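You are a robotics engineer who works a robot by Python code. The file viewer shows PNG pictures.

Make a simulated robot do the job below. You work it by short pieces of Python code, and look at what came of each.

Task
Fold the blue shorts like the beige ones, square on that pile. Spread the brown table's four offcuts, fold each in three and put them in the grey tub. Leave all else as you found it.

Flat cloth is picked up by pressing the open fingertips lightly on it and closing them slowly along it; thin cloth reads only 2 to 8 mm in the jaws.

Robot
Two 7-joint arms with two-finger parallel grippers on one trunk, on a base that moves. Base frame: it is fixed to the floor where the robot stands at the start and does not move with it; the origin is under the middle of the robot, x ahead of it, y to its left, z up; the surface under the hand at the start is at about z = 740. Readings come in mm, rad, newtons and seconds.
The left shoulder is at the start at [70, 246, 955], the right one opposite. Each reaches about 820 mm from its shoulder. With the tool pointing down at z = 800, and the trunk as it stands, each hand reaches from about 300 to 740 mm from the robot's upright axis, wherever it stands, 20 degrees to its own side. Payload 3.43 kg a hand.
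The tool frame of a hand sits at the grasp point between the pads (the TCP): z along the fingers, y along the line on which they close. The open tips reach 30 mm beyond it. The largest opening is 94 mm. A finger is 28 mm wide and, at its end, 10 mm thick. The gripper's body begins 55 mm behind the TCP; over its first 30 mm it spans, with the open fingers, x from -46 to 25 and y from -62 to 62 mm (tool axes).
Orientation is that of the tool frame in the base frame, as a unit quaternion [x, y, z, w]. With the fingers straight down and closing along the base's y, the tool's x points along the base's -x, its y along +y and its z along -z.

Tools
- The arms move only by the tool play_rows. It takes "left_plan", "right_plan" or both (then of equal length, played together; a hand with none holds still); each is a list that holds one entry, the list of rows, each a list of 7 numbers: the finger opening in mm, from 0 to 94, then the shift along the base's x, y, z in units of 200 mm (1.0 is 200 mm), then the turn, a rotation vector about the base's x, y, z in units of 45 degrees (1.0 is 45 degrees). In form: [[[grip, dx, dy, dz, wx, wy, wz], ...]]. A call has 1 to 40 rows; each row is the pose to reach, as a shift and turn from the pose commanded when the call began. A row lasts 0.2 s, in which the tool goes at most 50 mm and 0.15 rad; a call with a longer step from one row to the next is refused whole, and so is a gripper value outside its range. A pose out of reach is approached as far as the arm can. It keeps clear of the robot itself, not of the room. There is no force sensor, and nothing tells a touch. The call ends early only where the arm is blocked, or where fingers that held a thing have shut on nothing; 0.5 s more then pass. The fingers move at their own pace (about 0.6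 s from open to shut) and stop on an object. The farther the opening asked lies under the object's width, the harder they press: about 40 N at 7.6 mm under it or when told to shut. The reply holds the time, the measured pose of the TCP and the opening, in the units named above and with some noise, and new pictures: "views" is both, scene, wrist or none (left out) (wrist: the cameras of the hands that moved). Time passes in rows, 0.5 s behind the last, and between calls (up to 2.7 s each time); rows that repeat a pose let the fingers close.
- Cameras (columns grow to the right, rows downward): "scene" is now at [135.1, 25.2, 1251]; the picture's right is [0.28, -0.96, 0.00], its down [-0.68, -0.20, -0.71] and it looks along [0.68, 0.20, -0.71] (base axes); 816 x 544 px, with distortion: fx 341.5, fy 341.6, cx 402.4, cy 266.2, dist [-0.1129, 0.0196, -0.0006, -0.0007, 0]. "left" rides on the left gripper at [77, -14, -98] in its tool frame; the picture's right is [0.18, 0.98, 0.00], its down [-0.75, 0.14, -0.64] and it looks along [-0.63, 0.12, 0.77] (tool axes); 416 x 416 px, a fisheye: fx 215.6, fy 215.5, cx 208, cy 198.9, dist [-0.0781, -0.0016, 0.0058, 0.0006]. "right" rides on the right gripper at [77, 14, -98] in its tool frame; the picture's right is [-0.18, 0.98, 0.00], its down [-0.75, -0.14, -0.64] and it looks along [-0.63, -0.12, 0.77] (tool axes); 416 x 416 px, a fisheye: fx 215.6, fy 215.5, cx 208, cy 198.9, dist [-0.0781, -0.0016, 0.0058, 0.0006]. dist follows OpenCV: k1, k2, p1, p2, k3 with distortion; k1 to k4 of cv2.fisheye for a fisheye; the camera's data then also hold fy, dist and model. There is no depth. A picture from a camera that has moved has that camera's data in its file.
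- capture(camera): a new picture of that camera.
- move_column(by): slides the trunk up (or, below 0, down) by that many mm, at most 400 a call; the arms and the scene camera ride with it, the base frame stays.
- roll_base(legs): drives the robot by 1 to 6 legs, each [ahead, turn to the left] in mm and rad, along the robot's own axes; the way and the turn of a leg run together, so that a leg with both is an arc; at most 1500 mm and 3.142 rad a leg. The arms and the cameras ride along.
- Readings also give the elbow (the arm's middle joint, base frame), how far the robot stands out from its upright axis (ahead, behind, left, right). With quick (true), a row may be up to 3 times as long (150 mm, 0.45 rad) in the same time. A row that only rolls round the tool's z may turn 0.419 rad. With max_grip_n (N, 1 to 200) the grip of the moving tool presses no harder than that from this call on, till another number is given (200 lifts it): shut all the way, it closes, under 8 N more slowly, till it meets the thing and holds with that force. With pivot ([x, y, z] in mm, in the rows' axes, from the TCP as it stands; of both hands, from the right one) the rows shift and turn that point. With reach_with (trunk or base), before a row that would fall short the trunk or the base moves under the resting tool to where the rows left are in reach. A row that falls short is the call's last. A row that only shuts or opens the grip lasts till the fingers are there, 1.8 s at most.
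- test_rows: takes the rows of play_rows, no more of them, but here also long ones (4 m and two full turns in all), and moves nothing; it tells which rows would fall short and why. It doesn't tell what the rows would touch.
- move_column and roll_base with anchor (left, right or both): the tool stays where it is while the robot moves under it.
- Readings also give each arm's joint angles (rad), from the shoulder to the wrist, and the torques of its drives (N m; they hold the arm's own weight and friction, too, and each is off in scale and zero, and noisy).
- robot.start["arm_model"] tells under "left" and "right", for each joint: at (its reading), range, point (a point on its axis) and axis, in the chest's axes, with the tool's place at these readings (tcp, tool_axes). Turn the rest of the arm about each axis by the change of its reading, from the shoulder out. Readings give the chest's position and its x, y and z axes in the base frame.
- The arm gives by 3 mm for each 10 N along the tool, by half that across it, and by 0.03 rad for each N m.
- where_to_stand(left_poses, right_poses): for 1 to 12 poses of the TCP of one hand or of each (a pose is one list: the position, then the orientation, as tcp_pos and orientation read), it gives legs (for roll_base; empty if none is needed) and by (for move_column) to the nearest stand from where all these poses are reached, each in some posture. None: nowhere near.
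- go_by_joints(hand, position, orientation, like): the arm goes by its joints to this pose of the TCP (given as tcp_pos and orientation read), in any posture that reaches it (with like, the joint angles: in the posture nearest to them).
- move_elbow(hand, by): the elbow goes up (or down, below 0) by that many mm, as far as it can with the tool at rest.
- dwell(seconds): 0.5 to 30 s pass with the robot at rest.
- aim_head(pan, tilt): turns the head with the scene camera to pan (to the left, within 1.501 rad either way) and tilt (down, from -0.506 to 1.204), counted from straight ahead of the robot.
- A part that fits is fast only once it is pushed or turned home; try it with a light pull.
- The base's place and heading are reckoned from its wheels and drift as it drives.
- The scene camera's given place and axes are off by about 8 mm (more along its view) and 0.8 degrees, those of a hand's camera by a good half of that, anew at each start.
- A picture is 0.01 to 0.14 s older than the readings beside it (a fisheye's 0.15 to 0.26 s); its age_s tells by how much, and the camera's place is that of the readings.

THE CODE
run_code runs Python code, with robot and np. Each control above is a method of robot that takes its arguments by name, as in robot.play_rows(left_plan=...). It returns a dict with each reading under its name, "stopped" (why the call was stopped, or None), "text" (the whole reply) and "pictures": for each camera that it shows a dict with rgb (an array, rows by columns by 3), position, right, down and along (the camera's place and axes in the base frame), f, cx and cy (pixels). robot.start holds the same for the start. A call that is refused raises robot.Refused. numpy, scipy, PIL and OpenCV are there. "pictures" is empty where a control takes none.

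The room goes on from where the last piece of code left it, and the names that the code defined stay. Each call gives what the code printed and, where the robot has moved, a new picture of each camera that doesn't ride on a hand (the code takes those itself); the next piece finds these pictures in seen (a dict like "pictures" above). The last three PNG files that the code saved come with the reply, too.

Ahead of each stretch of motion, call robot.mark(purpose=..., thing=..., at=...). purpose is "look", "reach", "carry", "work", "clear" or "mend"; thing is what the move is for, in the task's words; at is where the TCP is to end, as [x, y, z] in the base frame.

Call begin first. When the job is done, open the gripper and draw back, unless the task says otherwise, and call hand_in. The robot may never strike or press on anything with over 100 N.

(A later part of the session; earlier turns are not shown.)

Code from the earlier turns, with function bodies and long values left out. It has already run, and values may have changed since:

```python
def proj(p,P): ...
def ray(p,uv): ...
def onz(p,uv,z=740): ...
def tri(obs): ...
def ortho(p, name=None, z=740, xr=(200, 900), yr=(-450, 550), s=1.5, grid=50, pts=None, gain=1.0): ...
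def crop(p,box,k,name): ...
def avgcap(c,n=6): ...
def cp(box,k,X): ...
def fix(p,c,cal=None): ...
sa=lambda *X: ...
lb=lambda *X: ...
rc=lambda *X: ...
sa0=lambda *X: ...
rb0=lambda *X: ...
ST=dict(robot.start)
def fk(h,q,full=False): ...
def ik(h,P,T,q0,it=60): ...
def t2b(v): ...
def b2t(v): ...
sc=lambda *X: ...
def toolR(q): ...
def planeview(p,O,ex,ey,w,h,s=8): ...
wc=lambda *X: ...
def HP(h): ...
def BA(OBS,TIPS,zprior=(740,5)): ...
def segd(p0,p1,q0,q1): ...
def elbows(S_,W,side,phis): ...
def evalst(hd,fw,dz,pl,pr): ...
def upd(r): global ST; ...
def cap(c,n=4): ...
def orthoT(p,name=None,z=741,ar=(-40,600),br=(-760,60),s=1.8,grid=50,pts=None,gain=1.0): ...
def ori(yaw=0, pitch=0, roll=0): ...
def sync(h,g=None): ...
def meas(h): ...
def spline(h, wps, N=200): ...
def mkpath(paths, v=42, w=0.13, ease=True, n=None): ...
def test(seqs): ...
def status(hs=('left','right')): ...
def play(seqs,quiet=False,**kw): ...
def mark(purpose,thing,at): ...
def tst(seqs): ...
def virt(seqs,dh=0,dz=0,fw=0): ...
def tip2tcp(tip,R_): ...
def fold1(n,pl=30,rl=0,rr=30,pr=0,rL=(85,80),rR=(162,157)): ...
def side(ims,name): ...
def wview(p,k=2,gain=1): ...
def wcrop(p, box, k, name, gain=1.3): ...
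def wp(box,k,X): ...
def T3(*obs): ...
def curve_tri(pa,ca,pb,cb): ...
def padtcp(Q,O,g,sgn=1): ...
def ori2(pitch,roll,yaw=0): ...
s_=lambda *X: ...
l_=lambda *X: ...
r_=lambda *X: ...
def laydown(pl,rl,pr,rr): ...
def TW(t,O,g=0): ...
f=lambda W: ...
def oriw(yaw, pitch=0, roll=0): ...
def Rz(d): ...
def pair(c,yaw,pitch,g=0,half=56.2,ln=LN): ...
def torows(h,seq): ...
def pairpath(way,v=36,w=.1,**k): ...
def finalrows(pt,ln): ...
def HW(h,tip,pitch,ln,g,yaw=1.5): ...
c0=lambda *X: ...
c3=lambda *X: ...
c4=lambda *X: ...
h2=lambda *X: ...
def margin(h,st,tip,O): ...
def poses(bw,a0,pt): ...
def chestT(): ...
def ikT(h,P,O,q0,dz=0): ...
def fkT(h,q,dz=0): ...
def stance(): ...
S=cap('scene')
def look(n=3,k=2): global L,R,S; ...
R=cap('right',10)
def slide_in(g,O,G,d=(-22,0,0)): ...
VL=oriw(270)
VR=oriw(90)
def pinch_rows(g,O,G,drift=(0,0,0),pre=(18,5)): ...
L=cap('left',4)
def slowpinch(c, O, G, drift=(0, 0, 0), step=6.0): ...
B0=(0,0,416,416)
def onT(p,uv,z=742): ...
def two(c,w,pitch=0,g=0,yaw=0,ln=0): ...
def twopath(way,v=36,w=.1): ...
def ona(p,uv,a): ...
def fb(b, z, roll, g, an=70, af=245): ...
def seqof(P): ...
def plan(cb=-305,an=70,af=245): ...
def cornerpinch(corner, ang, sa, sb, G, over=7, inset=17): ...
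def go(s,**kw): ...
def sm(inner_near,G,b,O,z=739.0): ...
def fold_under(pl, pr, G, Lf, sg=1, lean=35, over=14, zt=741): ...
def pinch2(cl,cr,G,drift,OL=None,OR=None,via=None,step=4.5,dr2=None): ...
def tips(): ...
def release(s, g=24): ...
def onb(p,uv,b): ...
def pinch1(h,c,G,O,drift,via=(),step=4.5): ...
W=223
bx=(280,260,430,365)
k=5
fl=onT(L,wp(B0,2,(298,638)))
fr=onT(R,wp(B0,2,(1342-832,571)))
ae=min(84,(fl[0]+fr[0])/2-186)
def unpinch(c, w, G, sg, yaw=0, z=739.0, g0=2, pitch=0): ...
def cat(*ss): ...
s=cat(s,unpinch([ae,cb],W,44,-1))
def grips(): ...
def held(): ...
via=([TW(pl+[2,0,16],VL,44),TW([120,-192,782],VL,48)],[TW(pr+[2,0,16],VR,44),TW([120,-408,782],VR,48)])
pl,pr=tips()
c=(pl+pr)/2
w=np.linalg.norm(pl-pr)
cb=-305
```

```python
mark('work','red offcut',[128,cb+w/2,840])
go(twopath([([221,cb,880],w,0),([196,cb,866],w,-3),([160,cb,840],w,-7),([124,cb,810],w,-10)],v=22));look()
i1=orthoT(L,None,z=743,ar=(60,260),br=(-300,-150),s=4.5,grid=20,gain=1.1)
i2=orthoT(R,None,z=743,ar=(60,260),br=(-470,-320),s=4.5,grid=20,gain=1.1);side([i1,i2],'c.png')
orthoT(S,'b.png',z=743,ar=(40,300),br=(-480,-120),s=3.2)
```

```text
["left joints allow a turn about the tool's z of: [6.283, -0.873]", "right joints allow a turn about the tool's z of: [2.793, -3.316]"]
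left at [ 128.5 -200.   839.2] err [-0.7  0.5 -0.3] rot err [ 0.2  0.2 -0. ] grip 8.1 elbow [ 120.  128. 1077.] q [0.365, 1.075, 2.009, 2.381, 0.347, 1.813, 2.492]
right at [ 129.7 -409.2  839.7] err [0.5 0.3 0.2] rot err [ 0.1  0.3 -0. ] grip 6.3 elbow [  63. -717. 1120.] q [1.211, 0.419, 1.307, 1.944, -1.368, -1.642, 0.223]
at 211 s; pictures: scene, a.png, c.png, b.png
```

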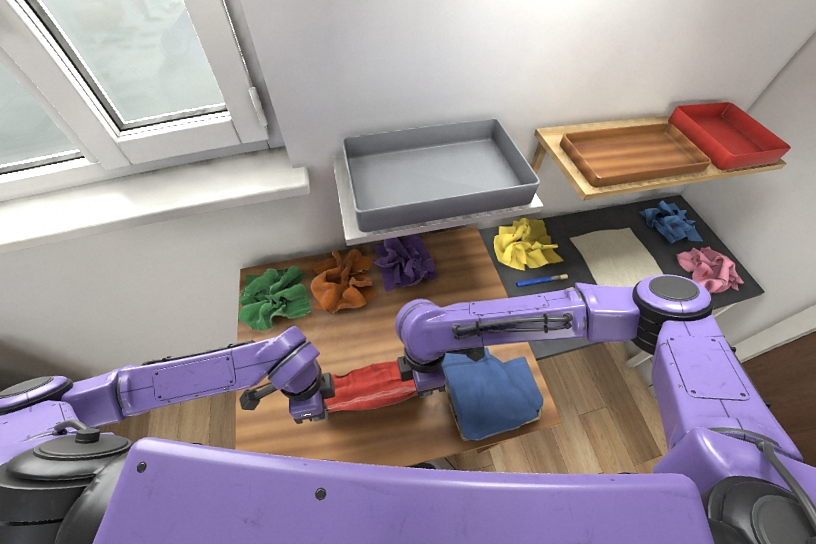

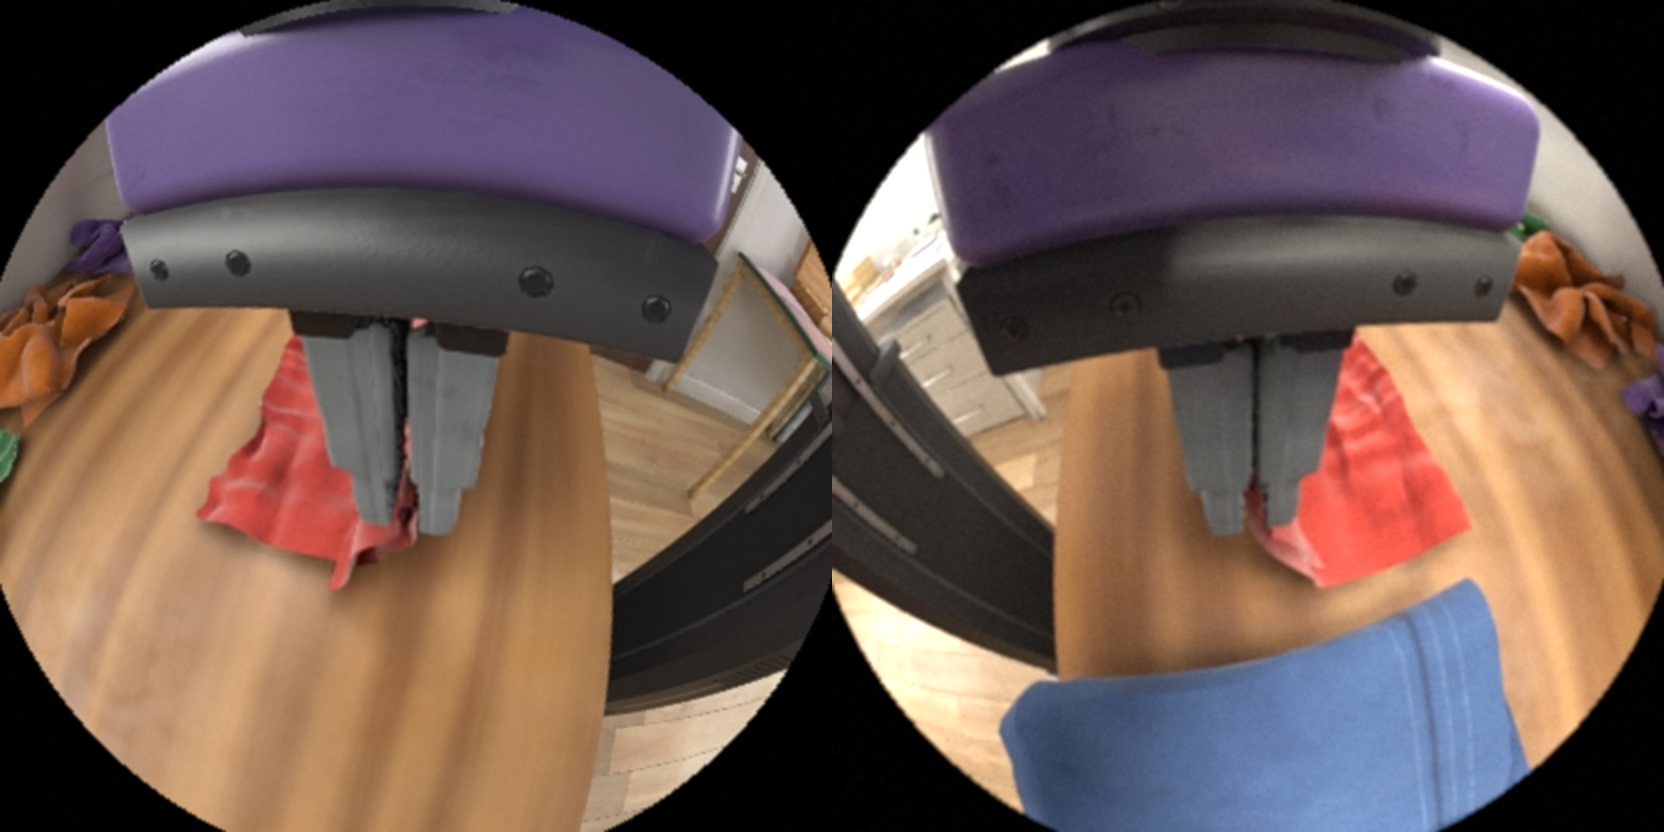

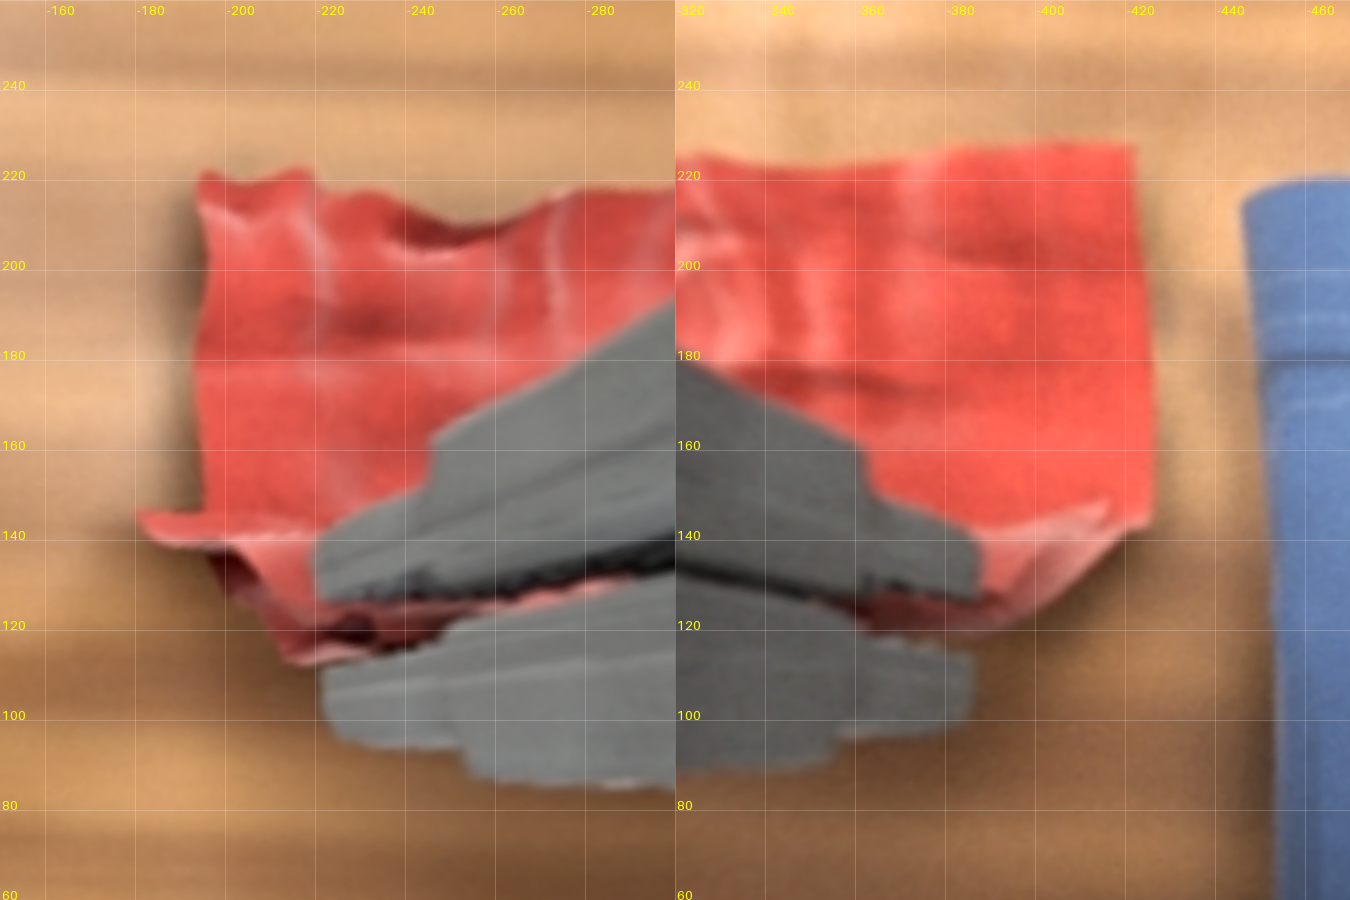

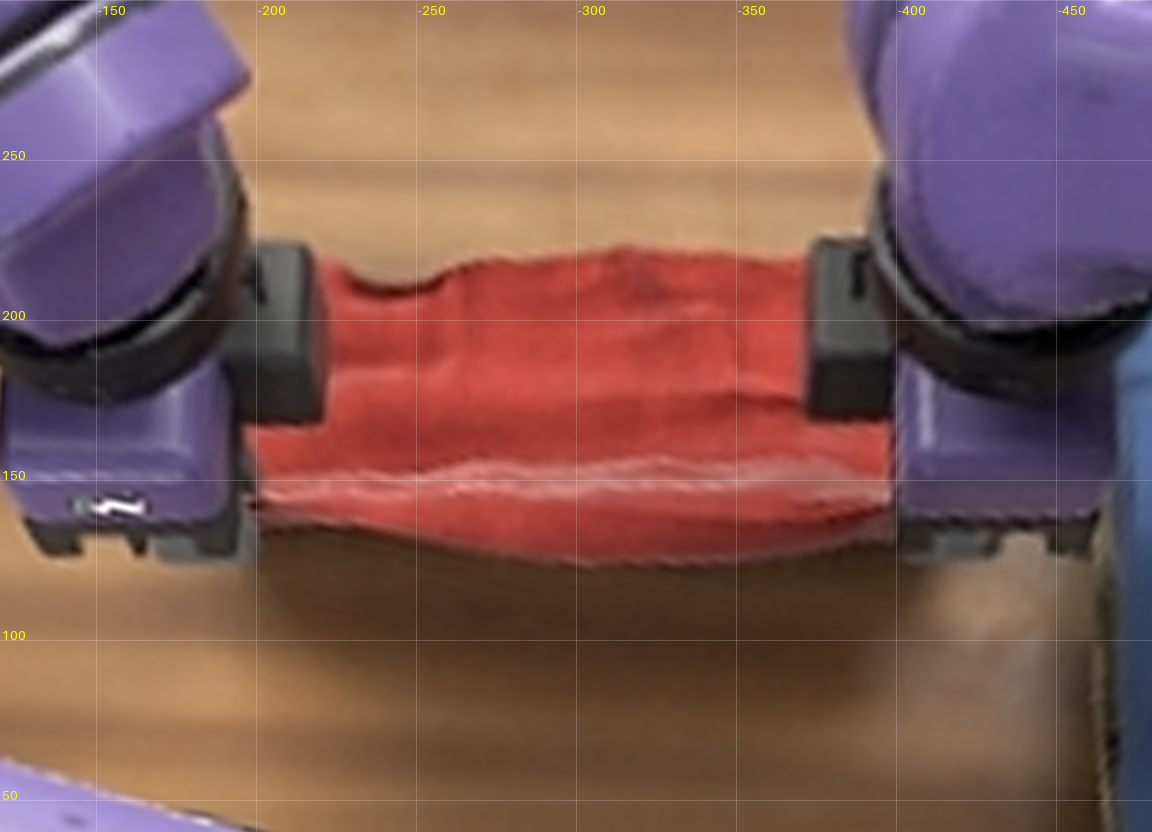

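```python
mark('work','red offcut',[224,cb+w/2,778])
s=twopath([([134,cb,801],w,-19),([160,cb,790],w,-28),([186,cb,772],w,-35),([206,cb,755],w,-40,0,1)],v=18,w=.1)
go(release(s,24));look()
orthoT(S,'b.png',z=747,ar=(60,300),br=(-480,-140),s=4)
```

```text
["left joints allow a turn about the tool's z of: [5.061, -1.571]", "right joints allow a turn about the tool's z of: [3.665, -2.967]"]
left at [ 217.3 -199.7  782. ] err [-0.1  0.6 -1.1] rot err [ 0.1 -0.  -0.1] grip 24.1 elbow [ 164.   62. 1048.] q [0.581, 0.808, 1.988, 1.609, 0.84, 2.0, 1.899]
right at [ 221.5 -409.3  783. ] err [ 0.5 -0.1 -0.1] rot err [ 0.1  0.  -0.3] grip 24.4 elbow [  99. -577. 1084.] q [1.082, -0.08, 1.339, 0.794, -0.698, -2.058, -0.271]
at 214 s; pictures: scene, a.png, b.png
```

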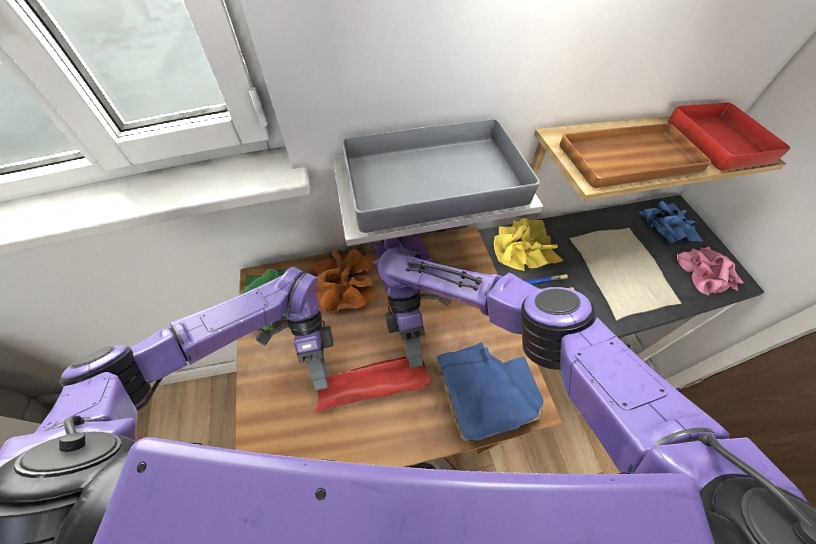

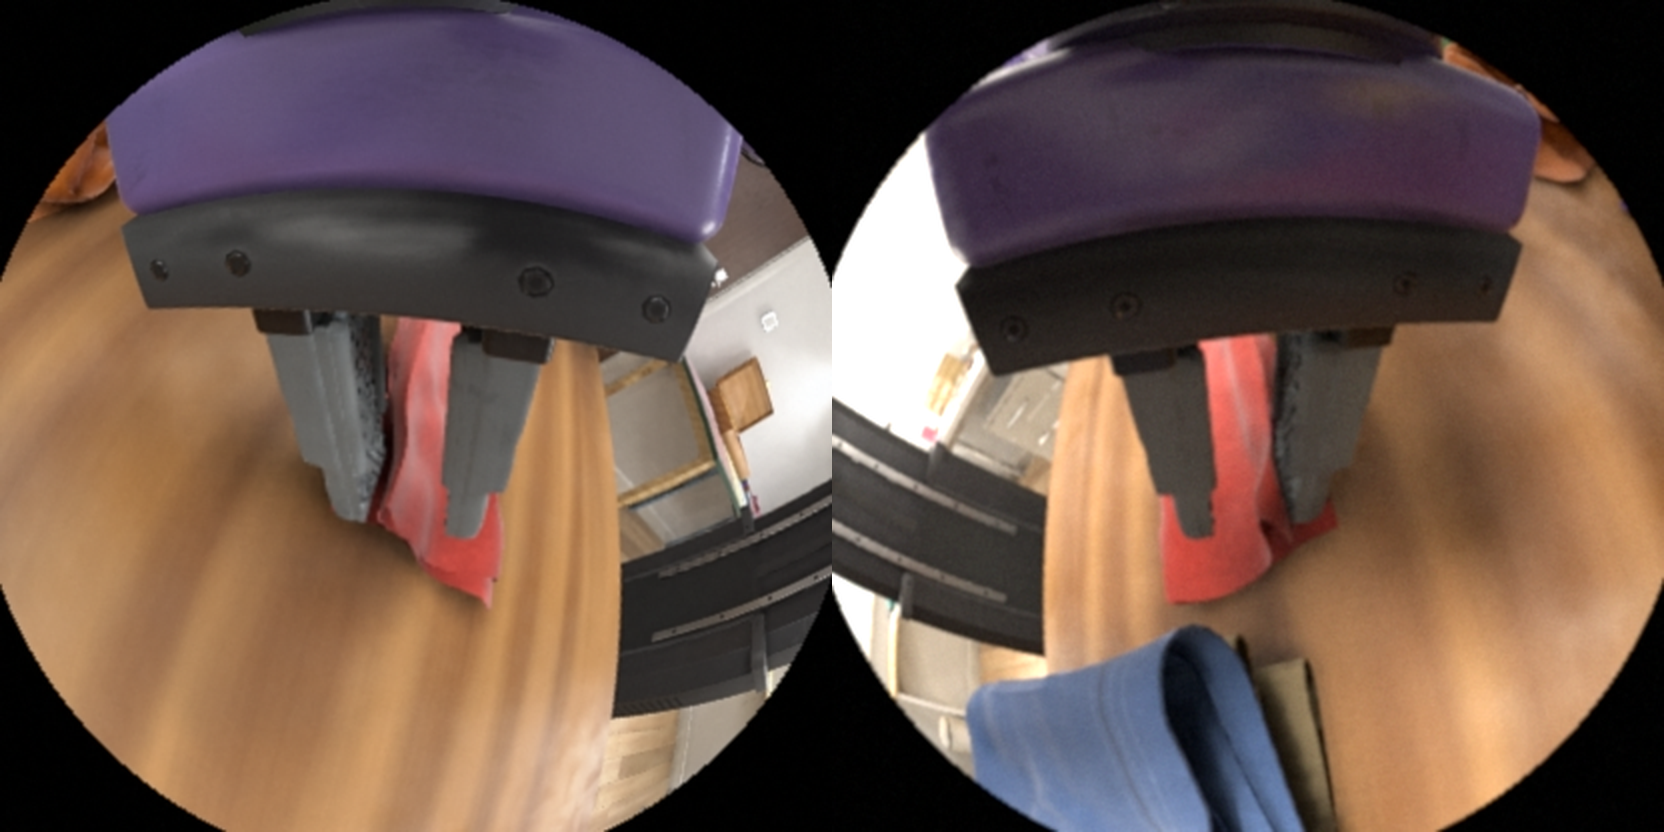

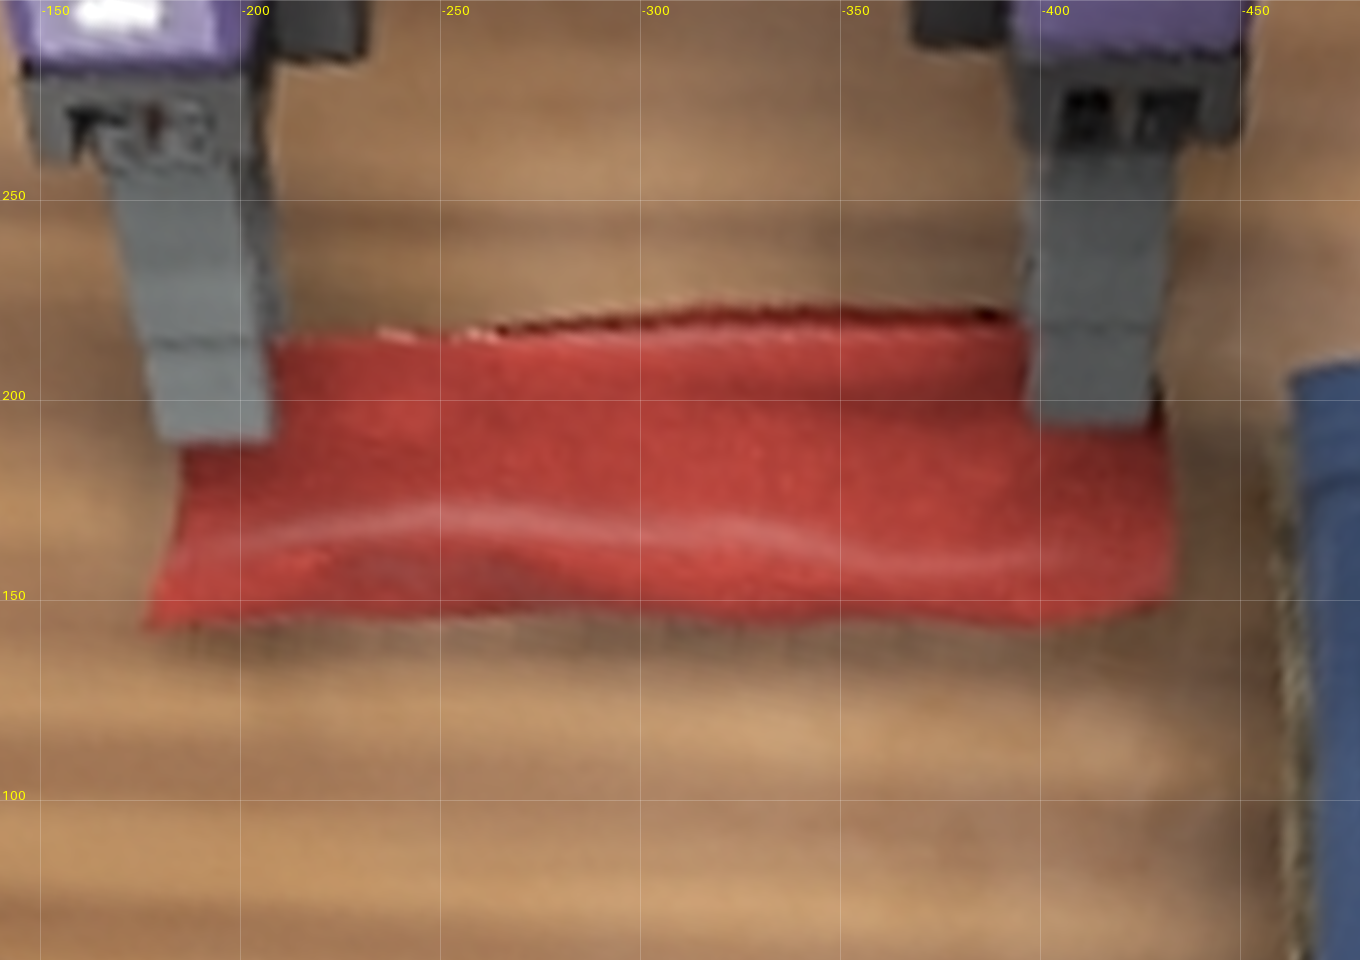

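```python
mark('clear','red offcut',[184,-203,808])
pl,pr=tips();c=(pl+pr)/2;w=np.linalg.norm(pl-pr)
s=twopath([([c[0]+15,c[1],c[2]+6],w,-33,28),([c[0]+12,c[1],c[2]+22],w,-19,40),([186,c[1],781],w-4,0,48)],v=30,w=.12)
go(s);look()
i1=orthoT(L,None,z=746,ar=(110,260),br=(-300,-160),s=5.5,grid=20,gain=1.1)
i2=orthoT(R,None,z=746,ar=(110,260),br=(-460,-320),s=5.5,grid=20,gain=1.1);side([i1,i2],'c.png')
orthoT(S,'b.png',z=1053,ar=(300,620),br=(-720,-280),s=3)
def tubplan(a,w=204,b=-503):
    return seqof([two([184,-305,741],w),two([215,-335,860],w,0),two([255,-410,1020],w,14),two([290,-480,1130],w,22),two([345,b,1160],w,22),two([a-10,b,1140],w,10),two([a,b,1085],w,2),two([a,b,1055],w,0,48),two([a,b,1110],w,4,48),two([a-60,b,1150],w,18,48)])
for dh,dz,a in [(0,0,455),(0,0,465),(4,0,475),(4,0,485),(4,30,485),(6,0,485),(6,30,490),(4,0,400),(8,0,400)]:
    print(dh,dz,a,tst(virt(tubplan(a),dh,dz))[:330].replace('\n',' | '))
```

```text
["left joints allow a turn about the tool's z of: [6.283, -0.873]", "right joints allow a turn about the tool's z of: [2.793, -3.142]"]
left at [ 185.6 -202.   810.2] err [-0.4  0.6 -0.8] rot err [ 0.   0.2 -0.1] grip 48.1 elbow [ 125.  120. 1071.] q [0.398, 1.038, 1.981, 2.258, 0.23, 1.709, 2.494]
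right at [ 186.7 -407.1  811.5] err [0.7 0.5 0.5] rot err [-0.1  0.1 -0.3] grip 46.6 elbow [  76. -700. 1120.] q [1.229, 0.351, 1.251, 1.806, -1.578, -1.482, 0.157]
0 0 455 every row is in reach
0 0 465 every row is in reach
4 0 475 every row is in reach
4 0 485 every row is in reach
4 30 485 every row is in reach
6 0 485 every row is in reach
6 30 490 every row is in reach
4 0 400 every row is in reach
8 0 400 every row is in reach
at 216 s; pictures: scene, a.png, c.png, b.png
```

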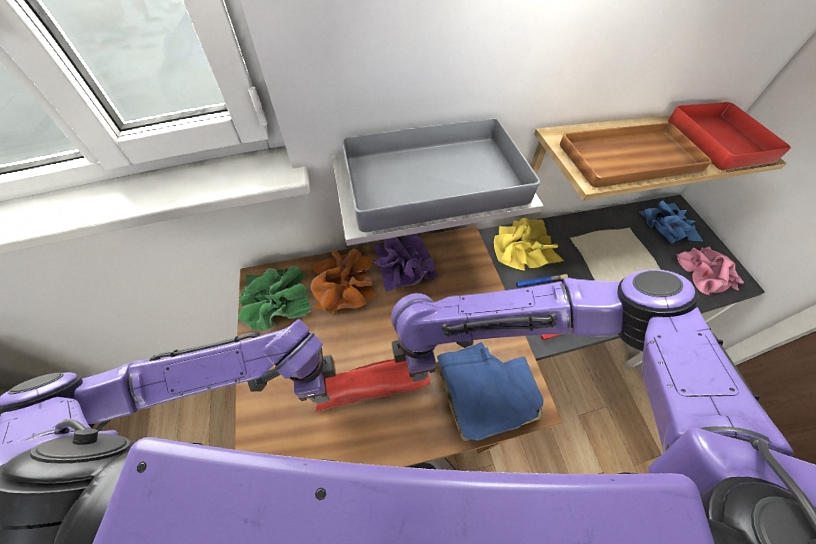

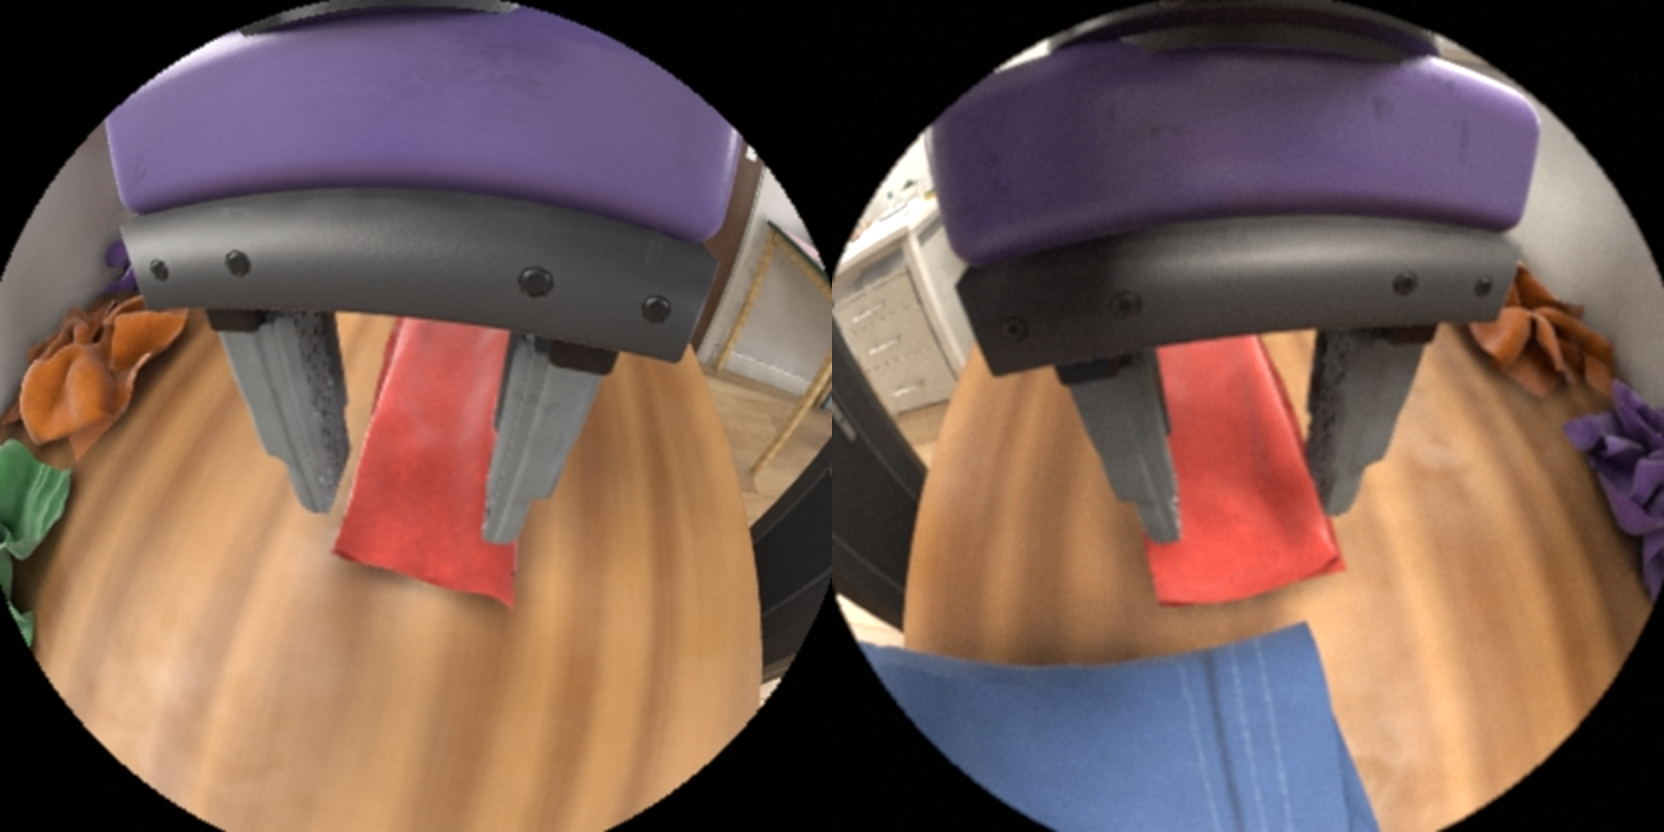

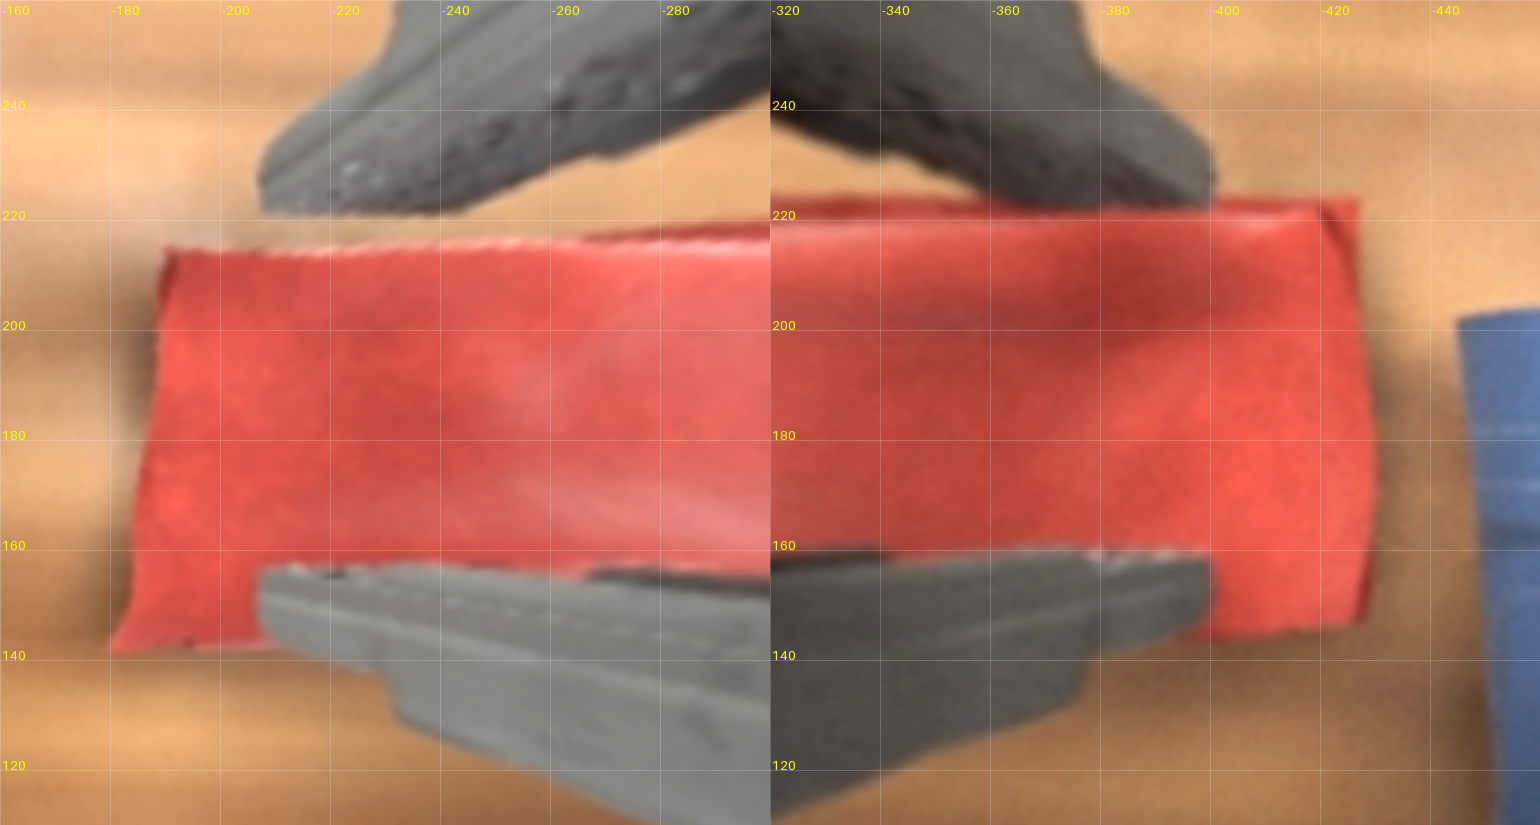

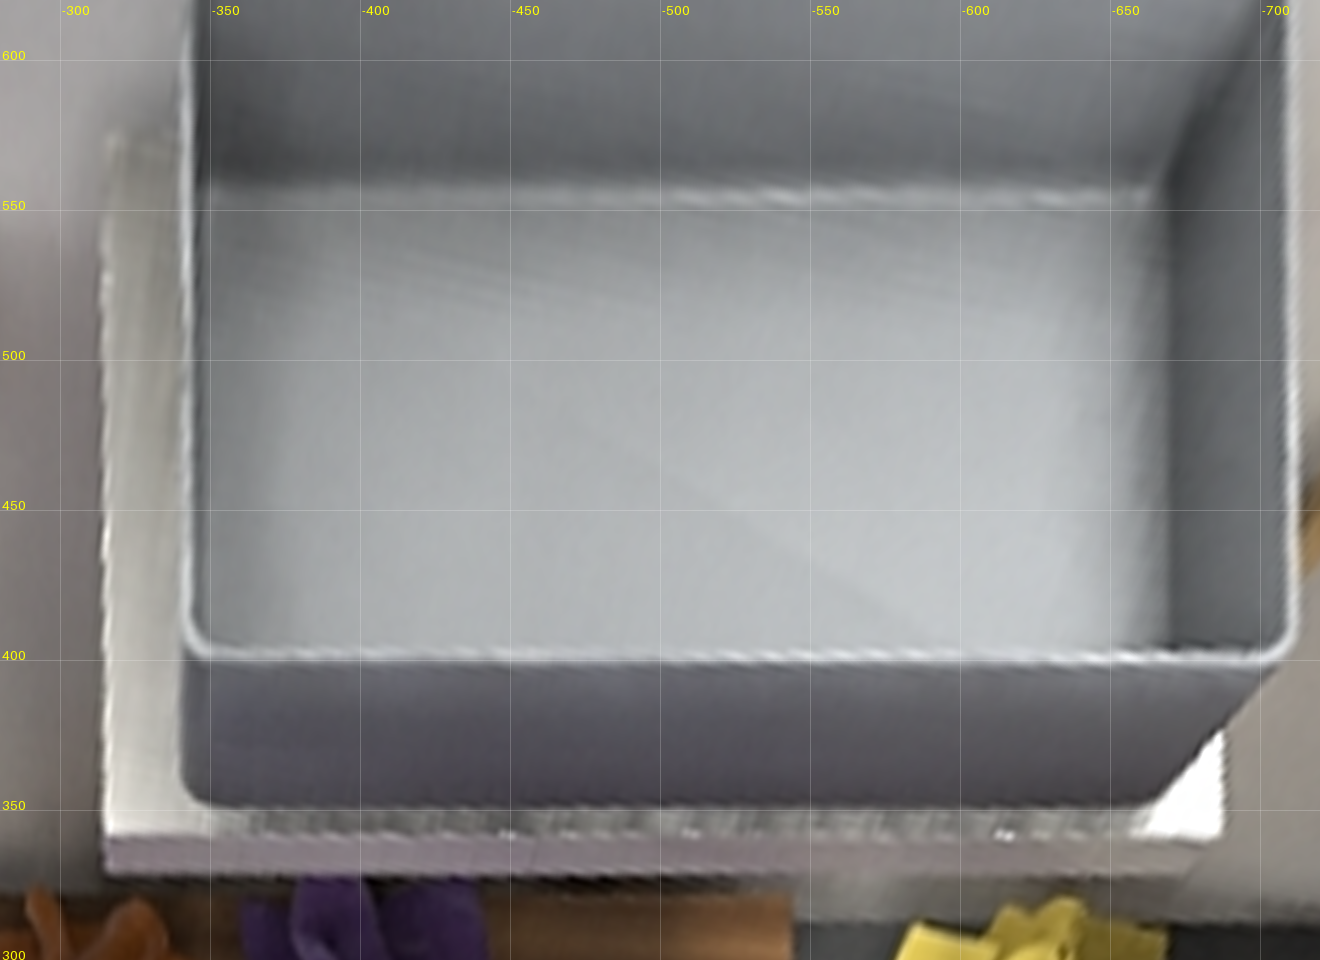

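```python
for dh,dz,a,b in [(0,0,472,-503),(0,0,480,-503),(0,0,480,-520),(3,0,488,-503),(4.5,0,492,-503),(4.5,0,498,-503),(4.5,0,498,-490),(7,0,495,-485),(9,0,490,-480)]:
    print(dh,dz,a,b,tst(virt(tubplan(a,204,b),dh,dz))[:230].replace('\n',' | '))
print(ST.get('stands out'),stance())
```

```text
0 0 472 -503 right hand would fall short: row 8 (row 8: the arm is stretched; short by 20.0 mm and 0.017 rad; another posture of the arm reaches the last pose; with reach_with the robot looks for a place from which the rows are in reach)
0 0 480 -503 right hand would fall short: row 7, 8, 9 (row 7: the arm is stretched; short by 13.0 mm and 0.035 rad; another posture of the arm reaches the last pose; with reach_with the robot looks for a place from which the rows are in reach)
0 0 480 -520 right hand would fall short: row 7, 8, 9 (row 7: the arm is stretched; short by 15.0 mm and 0.035 rad; another posture of the arm reaches the last pose; with reach_with the robot looks for a place from which the rows are in reach)
3 0 488 -503 right hand would fall short: row 7, 8 (row 7: the arm is stretched; short by 4.0 mm and 0.017 rad; another posture of the arm reaches the last pose; with reach_with the robot looks for a place from which the rows are in reach)
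4.5 0 492 -503 right hand would fall short: row 8 (row 8: the arm is stretched; short by 20.0 mm and 0.017 rad; another posture of the arm reaches the last pose; with reach_with the robot looks for a place from which the rows are in reach)
4.5 0 498 -503 right hand would fall short: row 7, 8, 9 (row 7: the arm is stretched; short by 10.0 mm and 0.017 rad; another posture of the arm reaches the last pose; with reach_with the robot looks for a place from which the rows are in reach)
4.5 0 498 -490 right hand would fall short: row 7, 8, 9 (row 7: the arm is stretched; short by 8.0 mm and 0.017 rad; another posture of the arm reaches the last pose; with reach_with the robot looks for a place from which the rows are in reach)
7 0 495 -485 every row is in reach
9 0 490 -480 every row is in reach
[420.0, 270.0, 550.0, 380.0] (array([-152.1, -299.8, 1223.4]), np.float64(-16.5))
at 216 s; pictures: scene
```

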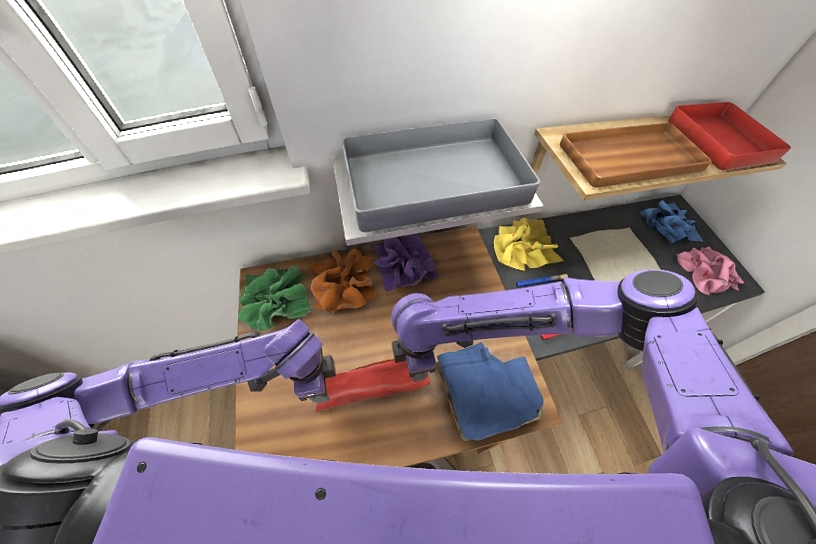

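```python
mark('reach','red offcut',[182,-205,770])
r=upd(robot.roll_base(legs=[[0,float(np.radians(7))]],anchor='both'));print(r['stopped'])
sync('left');sync('right');status();print(stance());look()
i1=orthoT(L,None,z=746,ar=(110,260),br=(-300,-160),s=4,grid=20,gain=1.1)
i2=orthoT(R,None,z=746,ar=(110,260),br=(-460,-320),s=4,grid=20,gain=1.1);side([i1,i2],'a.png')
orthoT(S,'b.png',z=1053,ar=(300,620),br=(-720,-280),s=2.4)
```

```text
None
left at [ 184.6 -200.5  810.4] err [0. 0. 0.] rot err [0. 0. 0.] grip 48.1 elbow [  96.  119. 1051.] q [0.508, 0.888, 1.906, 2.168, 0.194, 1.791, 2.377]
right at [ 186.5 -405.8  811.2] err [0. 0. 0.] rot err [0. 0. 0.] grip 46.6 elbow [ 103. -707. 1124.] q [1.22, 0.503, 1.246, 1.911, -1.627, -1.464, 0.234]
(array([-152.8, -299.6, 1225.1]), np.float64(-9.2))
at 218 s; pictures: scene, a.png, b.png
```

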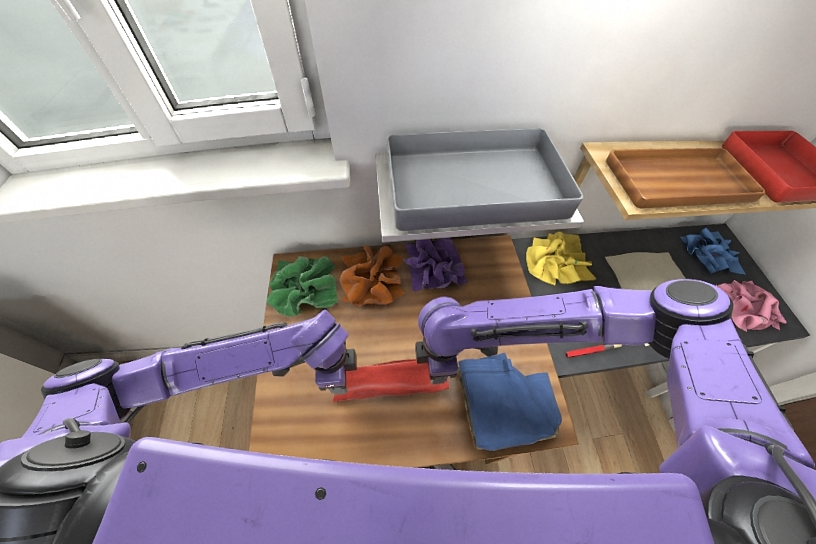

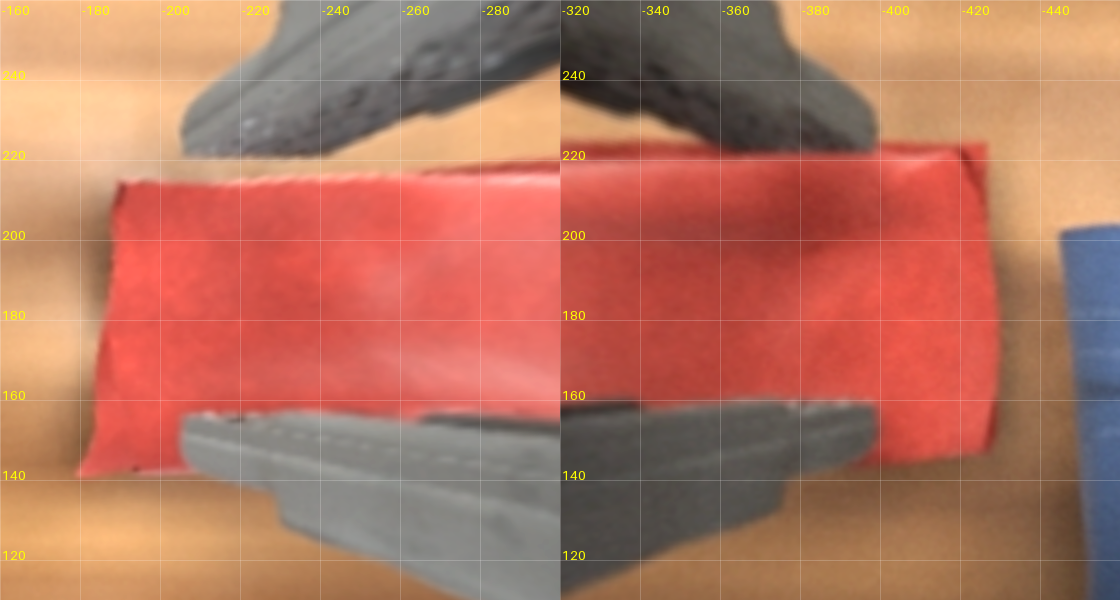

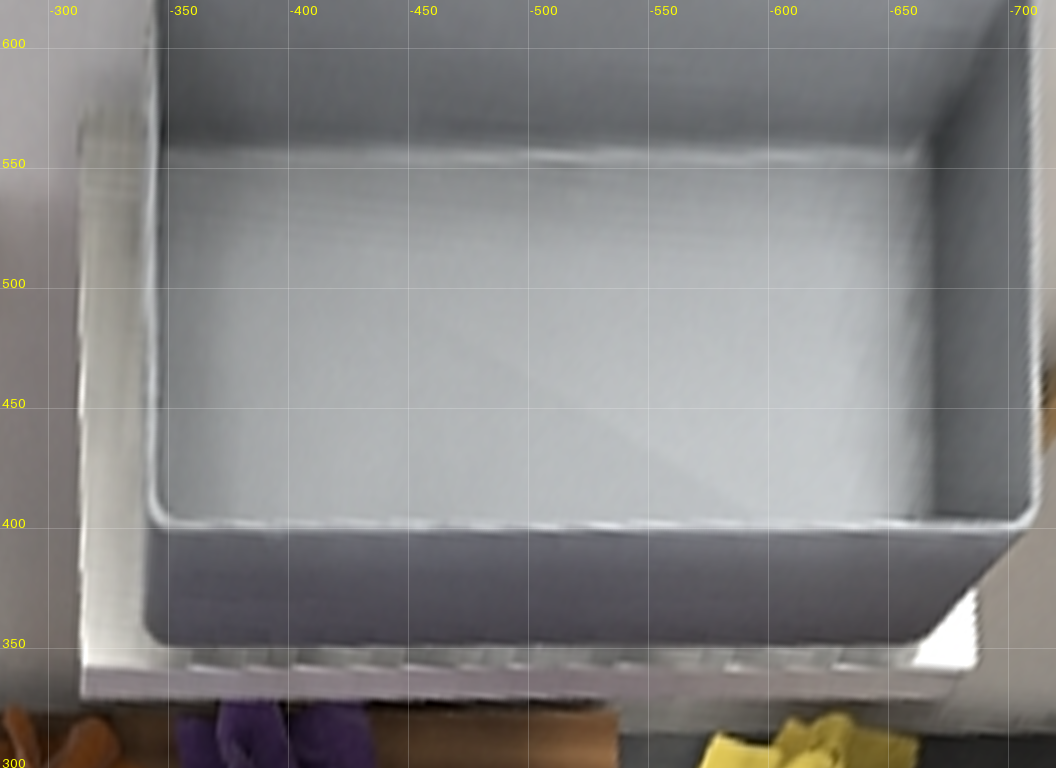

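```python
go(pinch2([178,-206,740.4],[183,-407,740.4],44,(0,0,0),step=4.5));held()
pl,pr=tips();c=(pl+pr)/2;w=np.linalg.norm(pl-pr)
mark('carry','red offcut',[495,-385,1086])
go(twopath([([c[0]+2,c[1]-2,772],w,0),([c[0]+16,c[1]-14,830],w,0)],v=34));look()
orthoT(S,'b.png',z=830,ar=(100,300),br=(-480,-160),s=4)
```

```text
["left joints allow a turn about the tool's z of: [6.283, -1.222]", "right joints allow a turn about the tool's z of: [2.793, -3.142]"]
left at [ 176.8 -206.6  773.6] err [-1.2 -0.6  3.2] rot err [-0.6 -0.2 -0.2] grip 2.2 elbow [  88.  111. 1037.] q [0.456, 0.843, 1.876, 2.08, 0.166, 1.689, 2.407]
right at [ 182.8 -406.6  772.3] err [-0.2  0.4  1.9] rot err [ 0.2 -0.3  0.1] grip 8.1 elbow [  99. -699. 1105.] q [1.147, 0.476, 1.216, 1.829, -1.726, -1.386, 0.197]
["left joints allow a turn about the tool's z of: [6.283, -1.396]", "right joints allow a turn about the tool's z of: [2.793, -3.142]"]
left at [ 196.3 -220.1  860.4] err [-0.2 -0.1  0.4] rot err [-0.2 -0.2 -0.1] grip 2.2 elbow [ 121.  108. 1061.] q [0.641, 0.853, 1.911, 2.22, 0.239, 1.939, 2.351]
right at [ 196.4 -420.6  860.4] err [-0.1  0.5  0.4] rot err [ 0.2 -0.3  0.1] grip 7.8 elbow [ 100. -727. 1153.] q [1.321, 0.578, 1.286, 2.009, -1.508, -1.531, 0.232]
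at 223 s; pictures: scene, a.png, b.png
```

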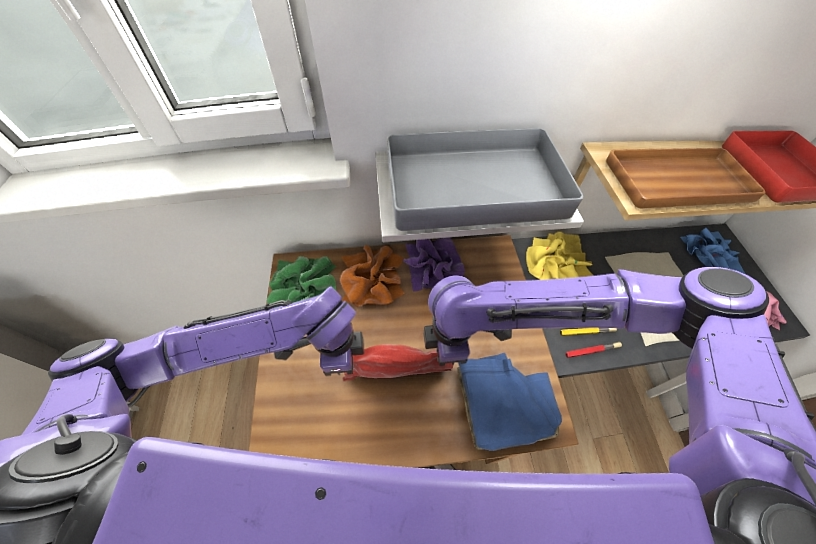

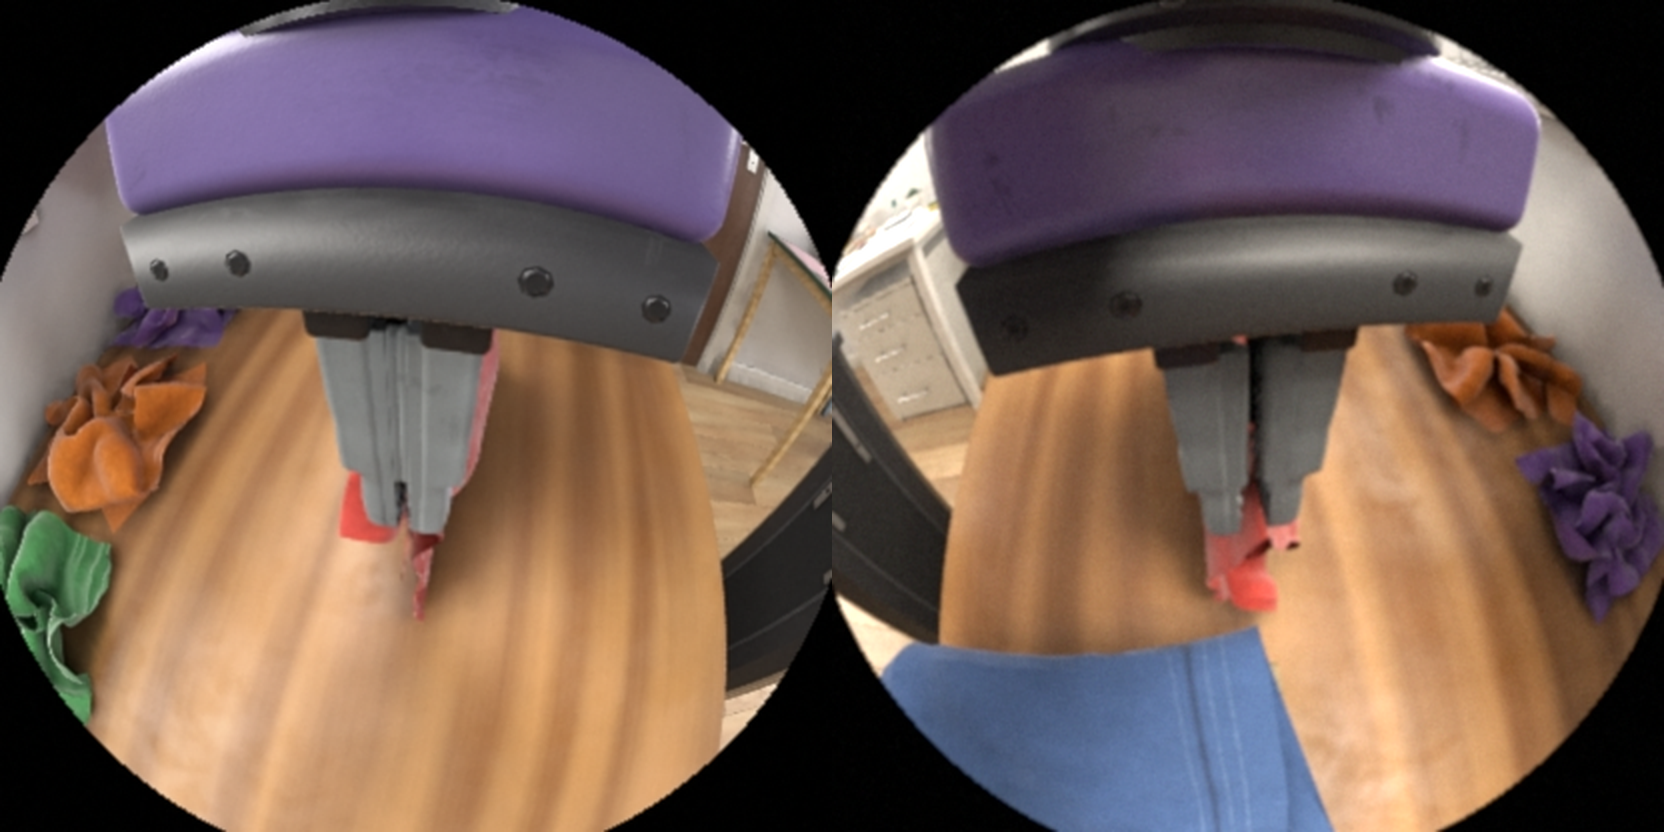

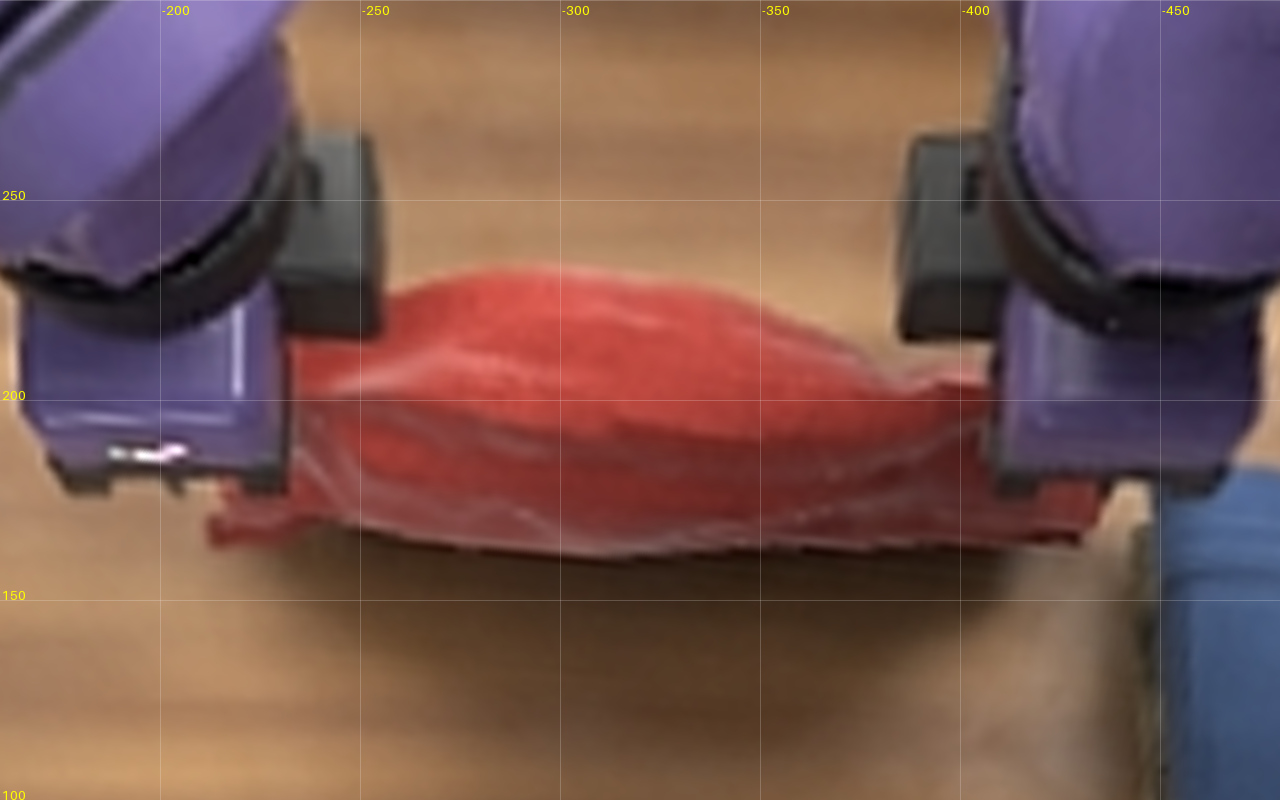

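```python
look(8)
bl=(150,220,250,320);br_=(165,220,265,320)
side([wcrop(L,bl,9,None,1.4),wcrop(R,br_,9,None,1.3)],'a.png')
crop(S,(325,330,475,400),10,'b.png')
```

```text
at 223 s; pictures: a.png, b.png
```

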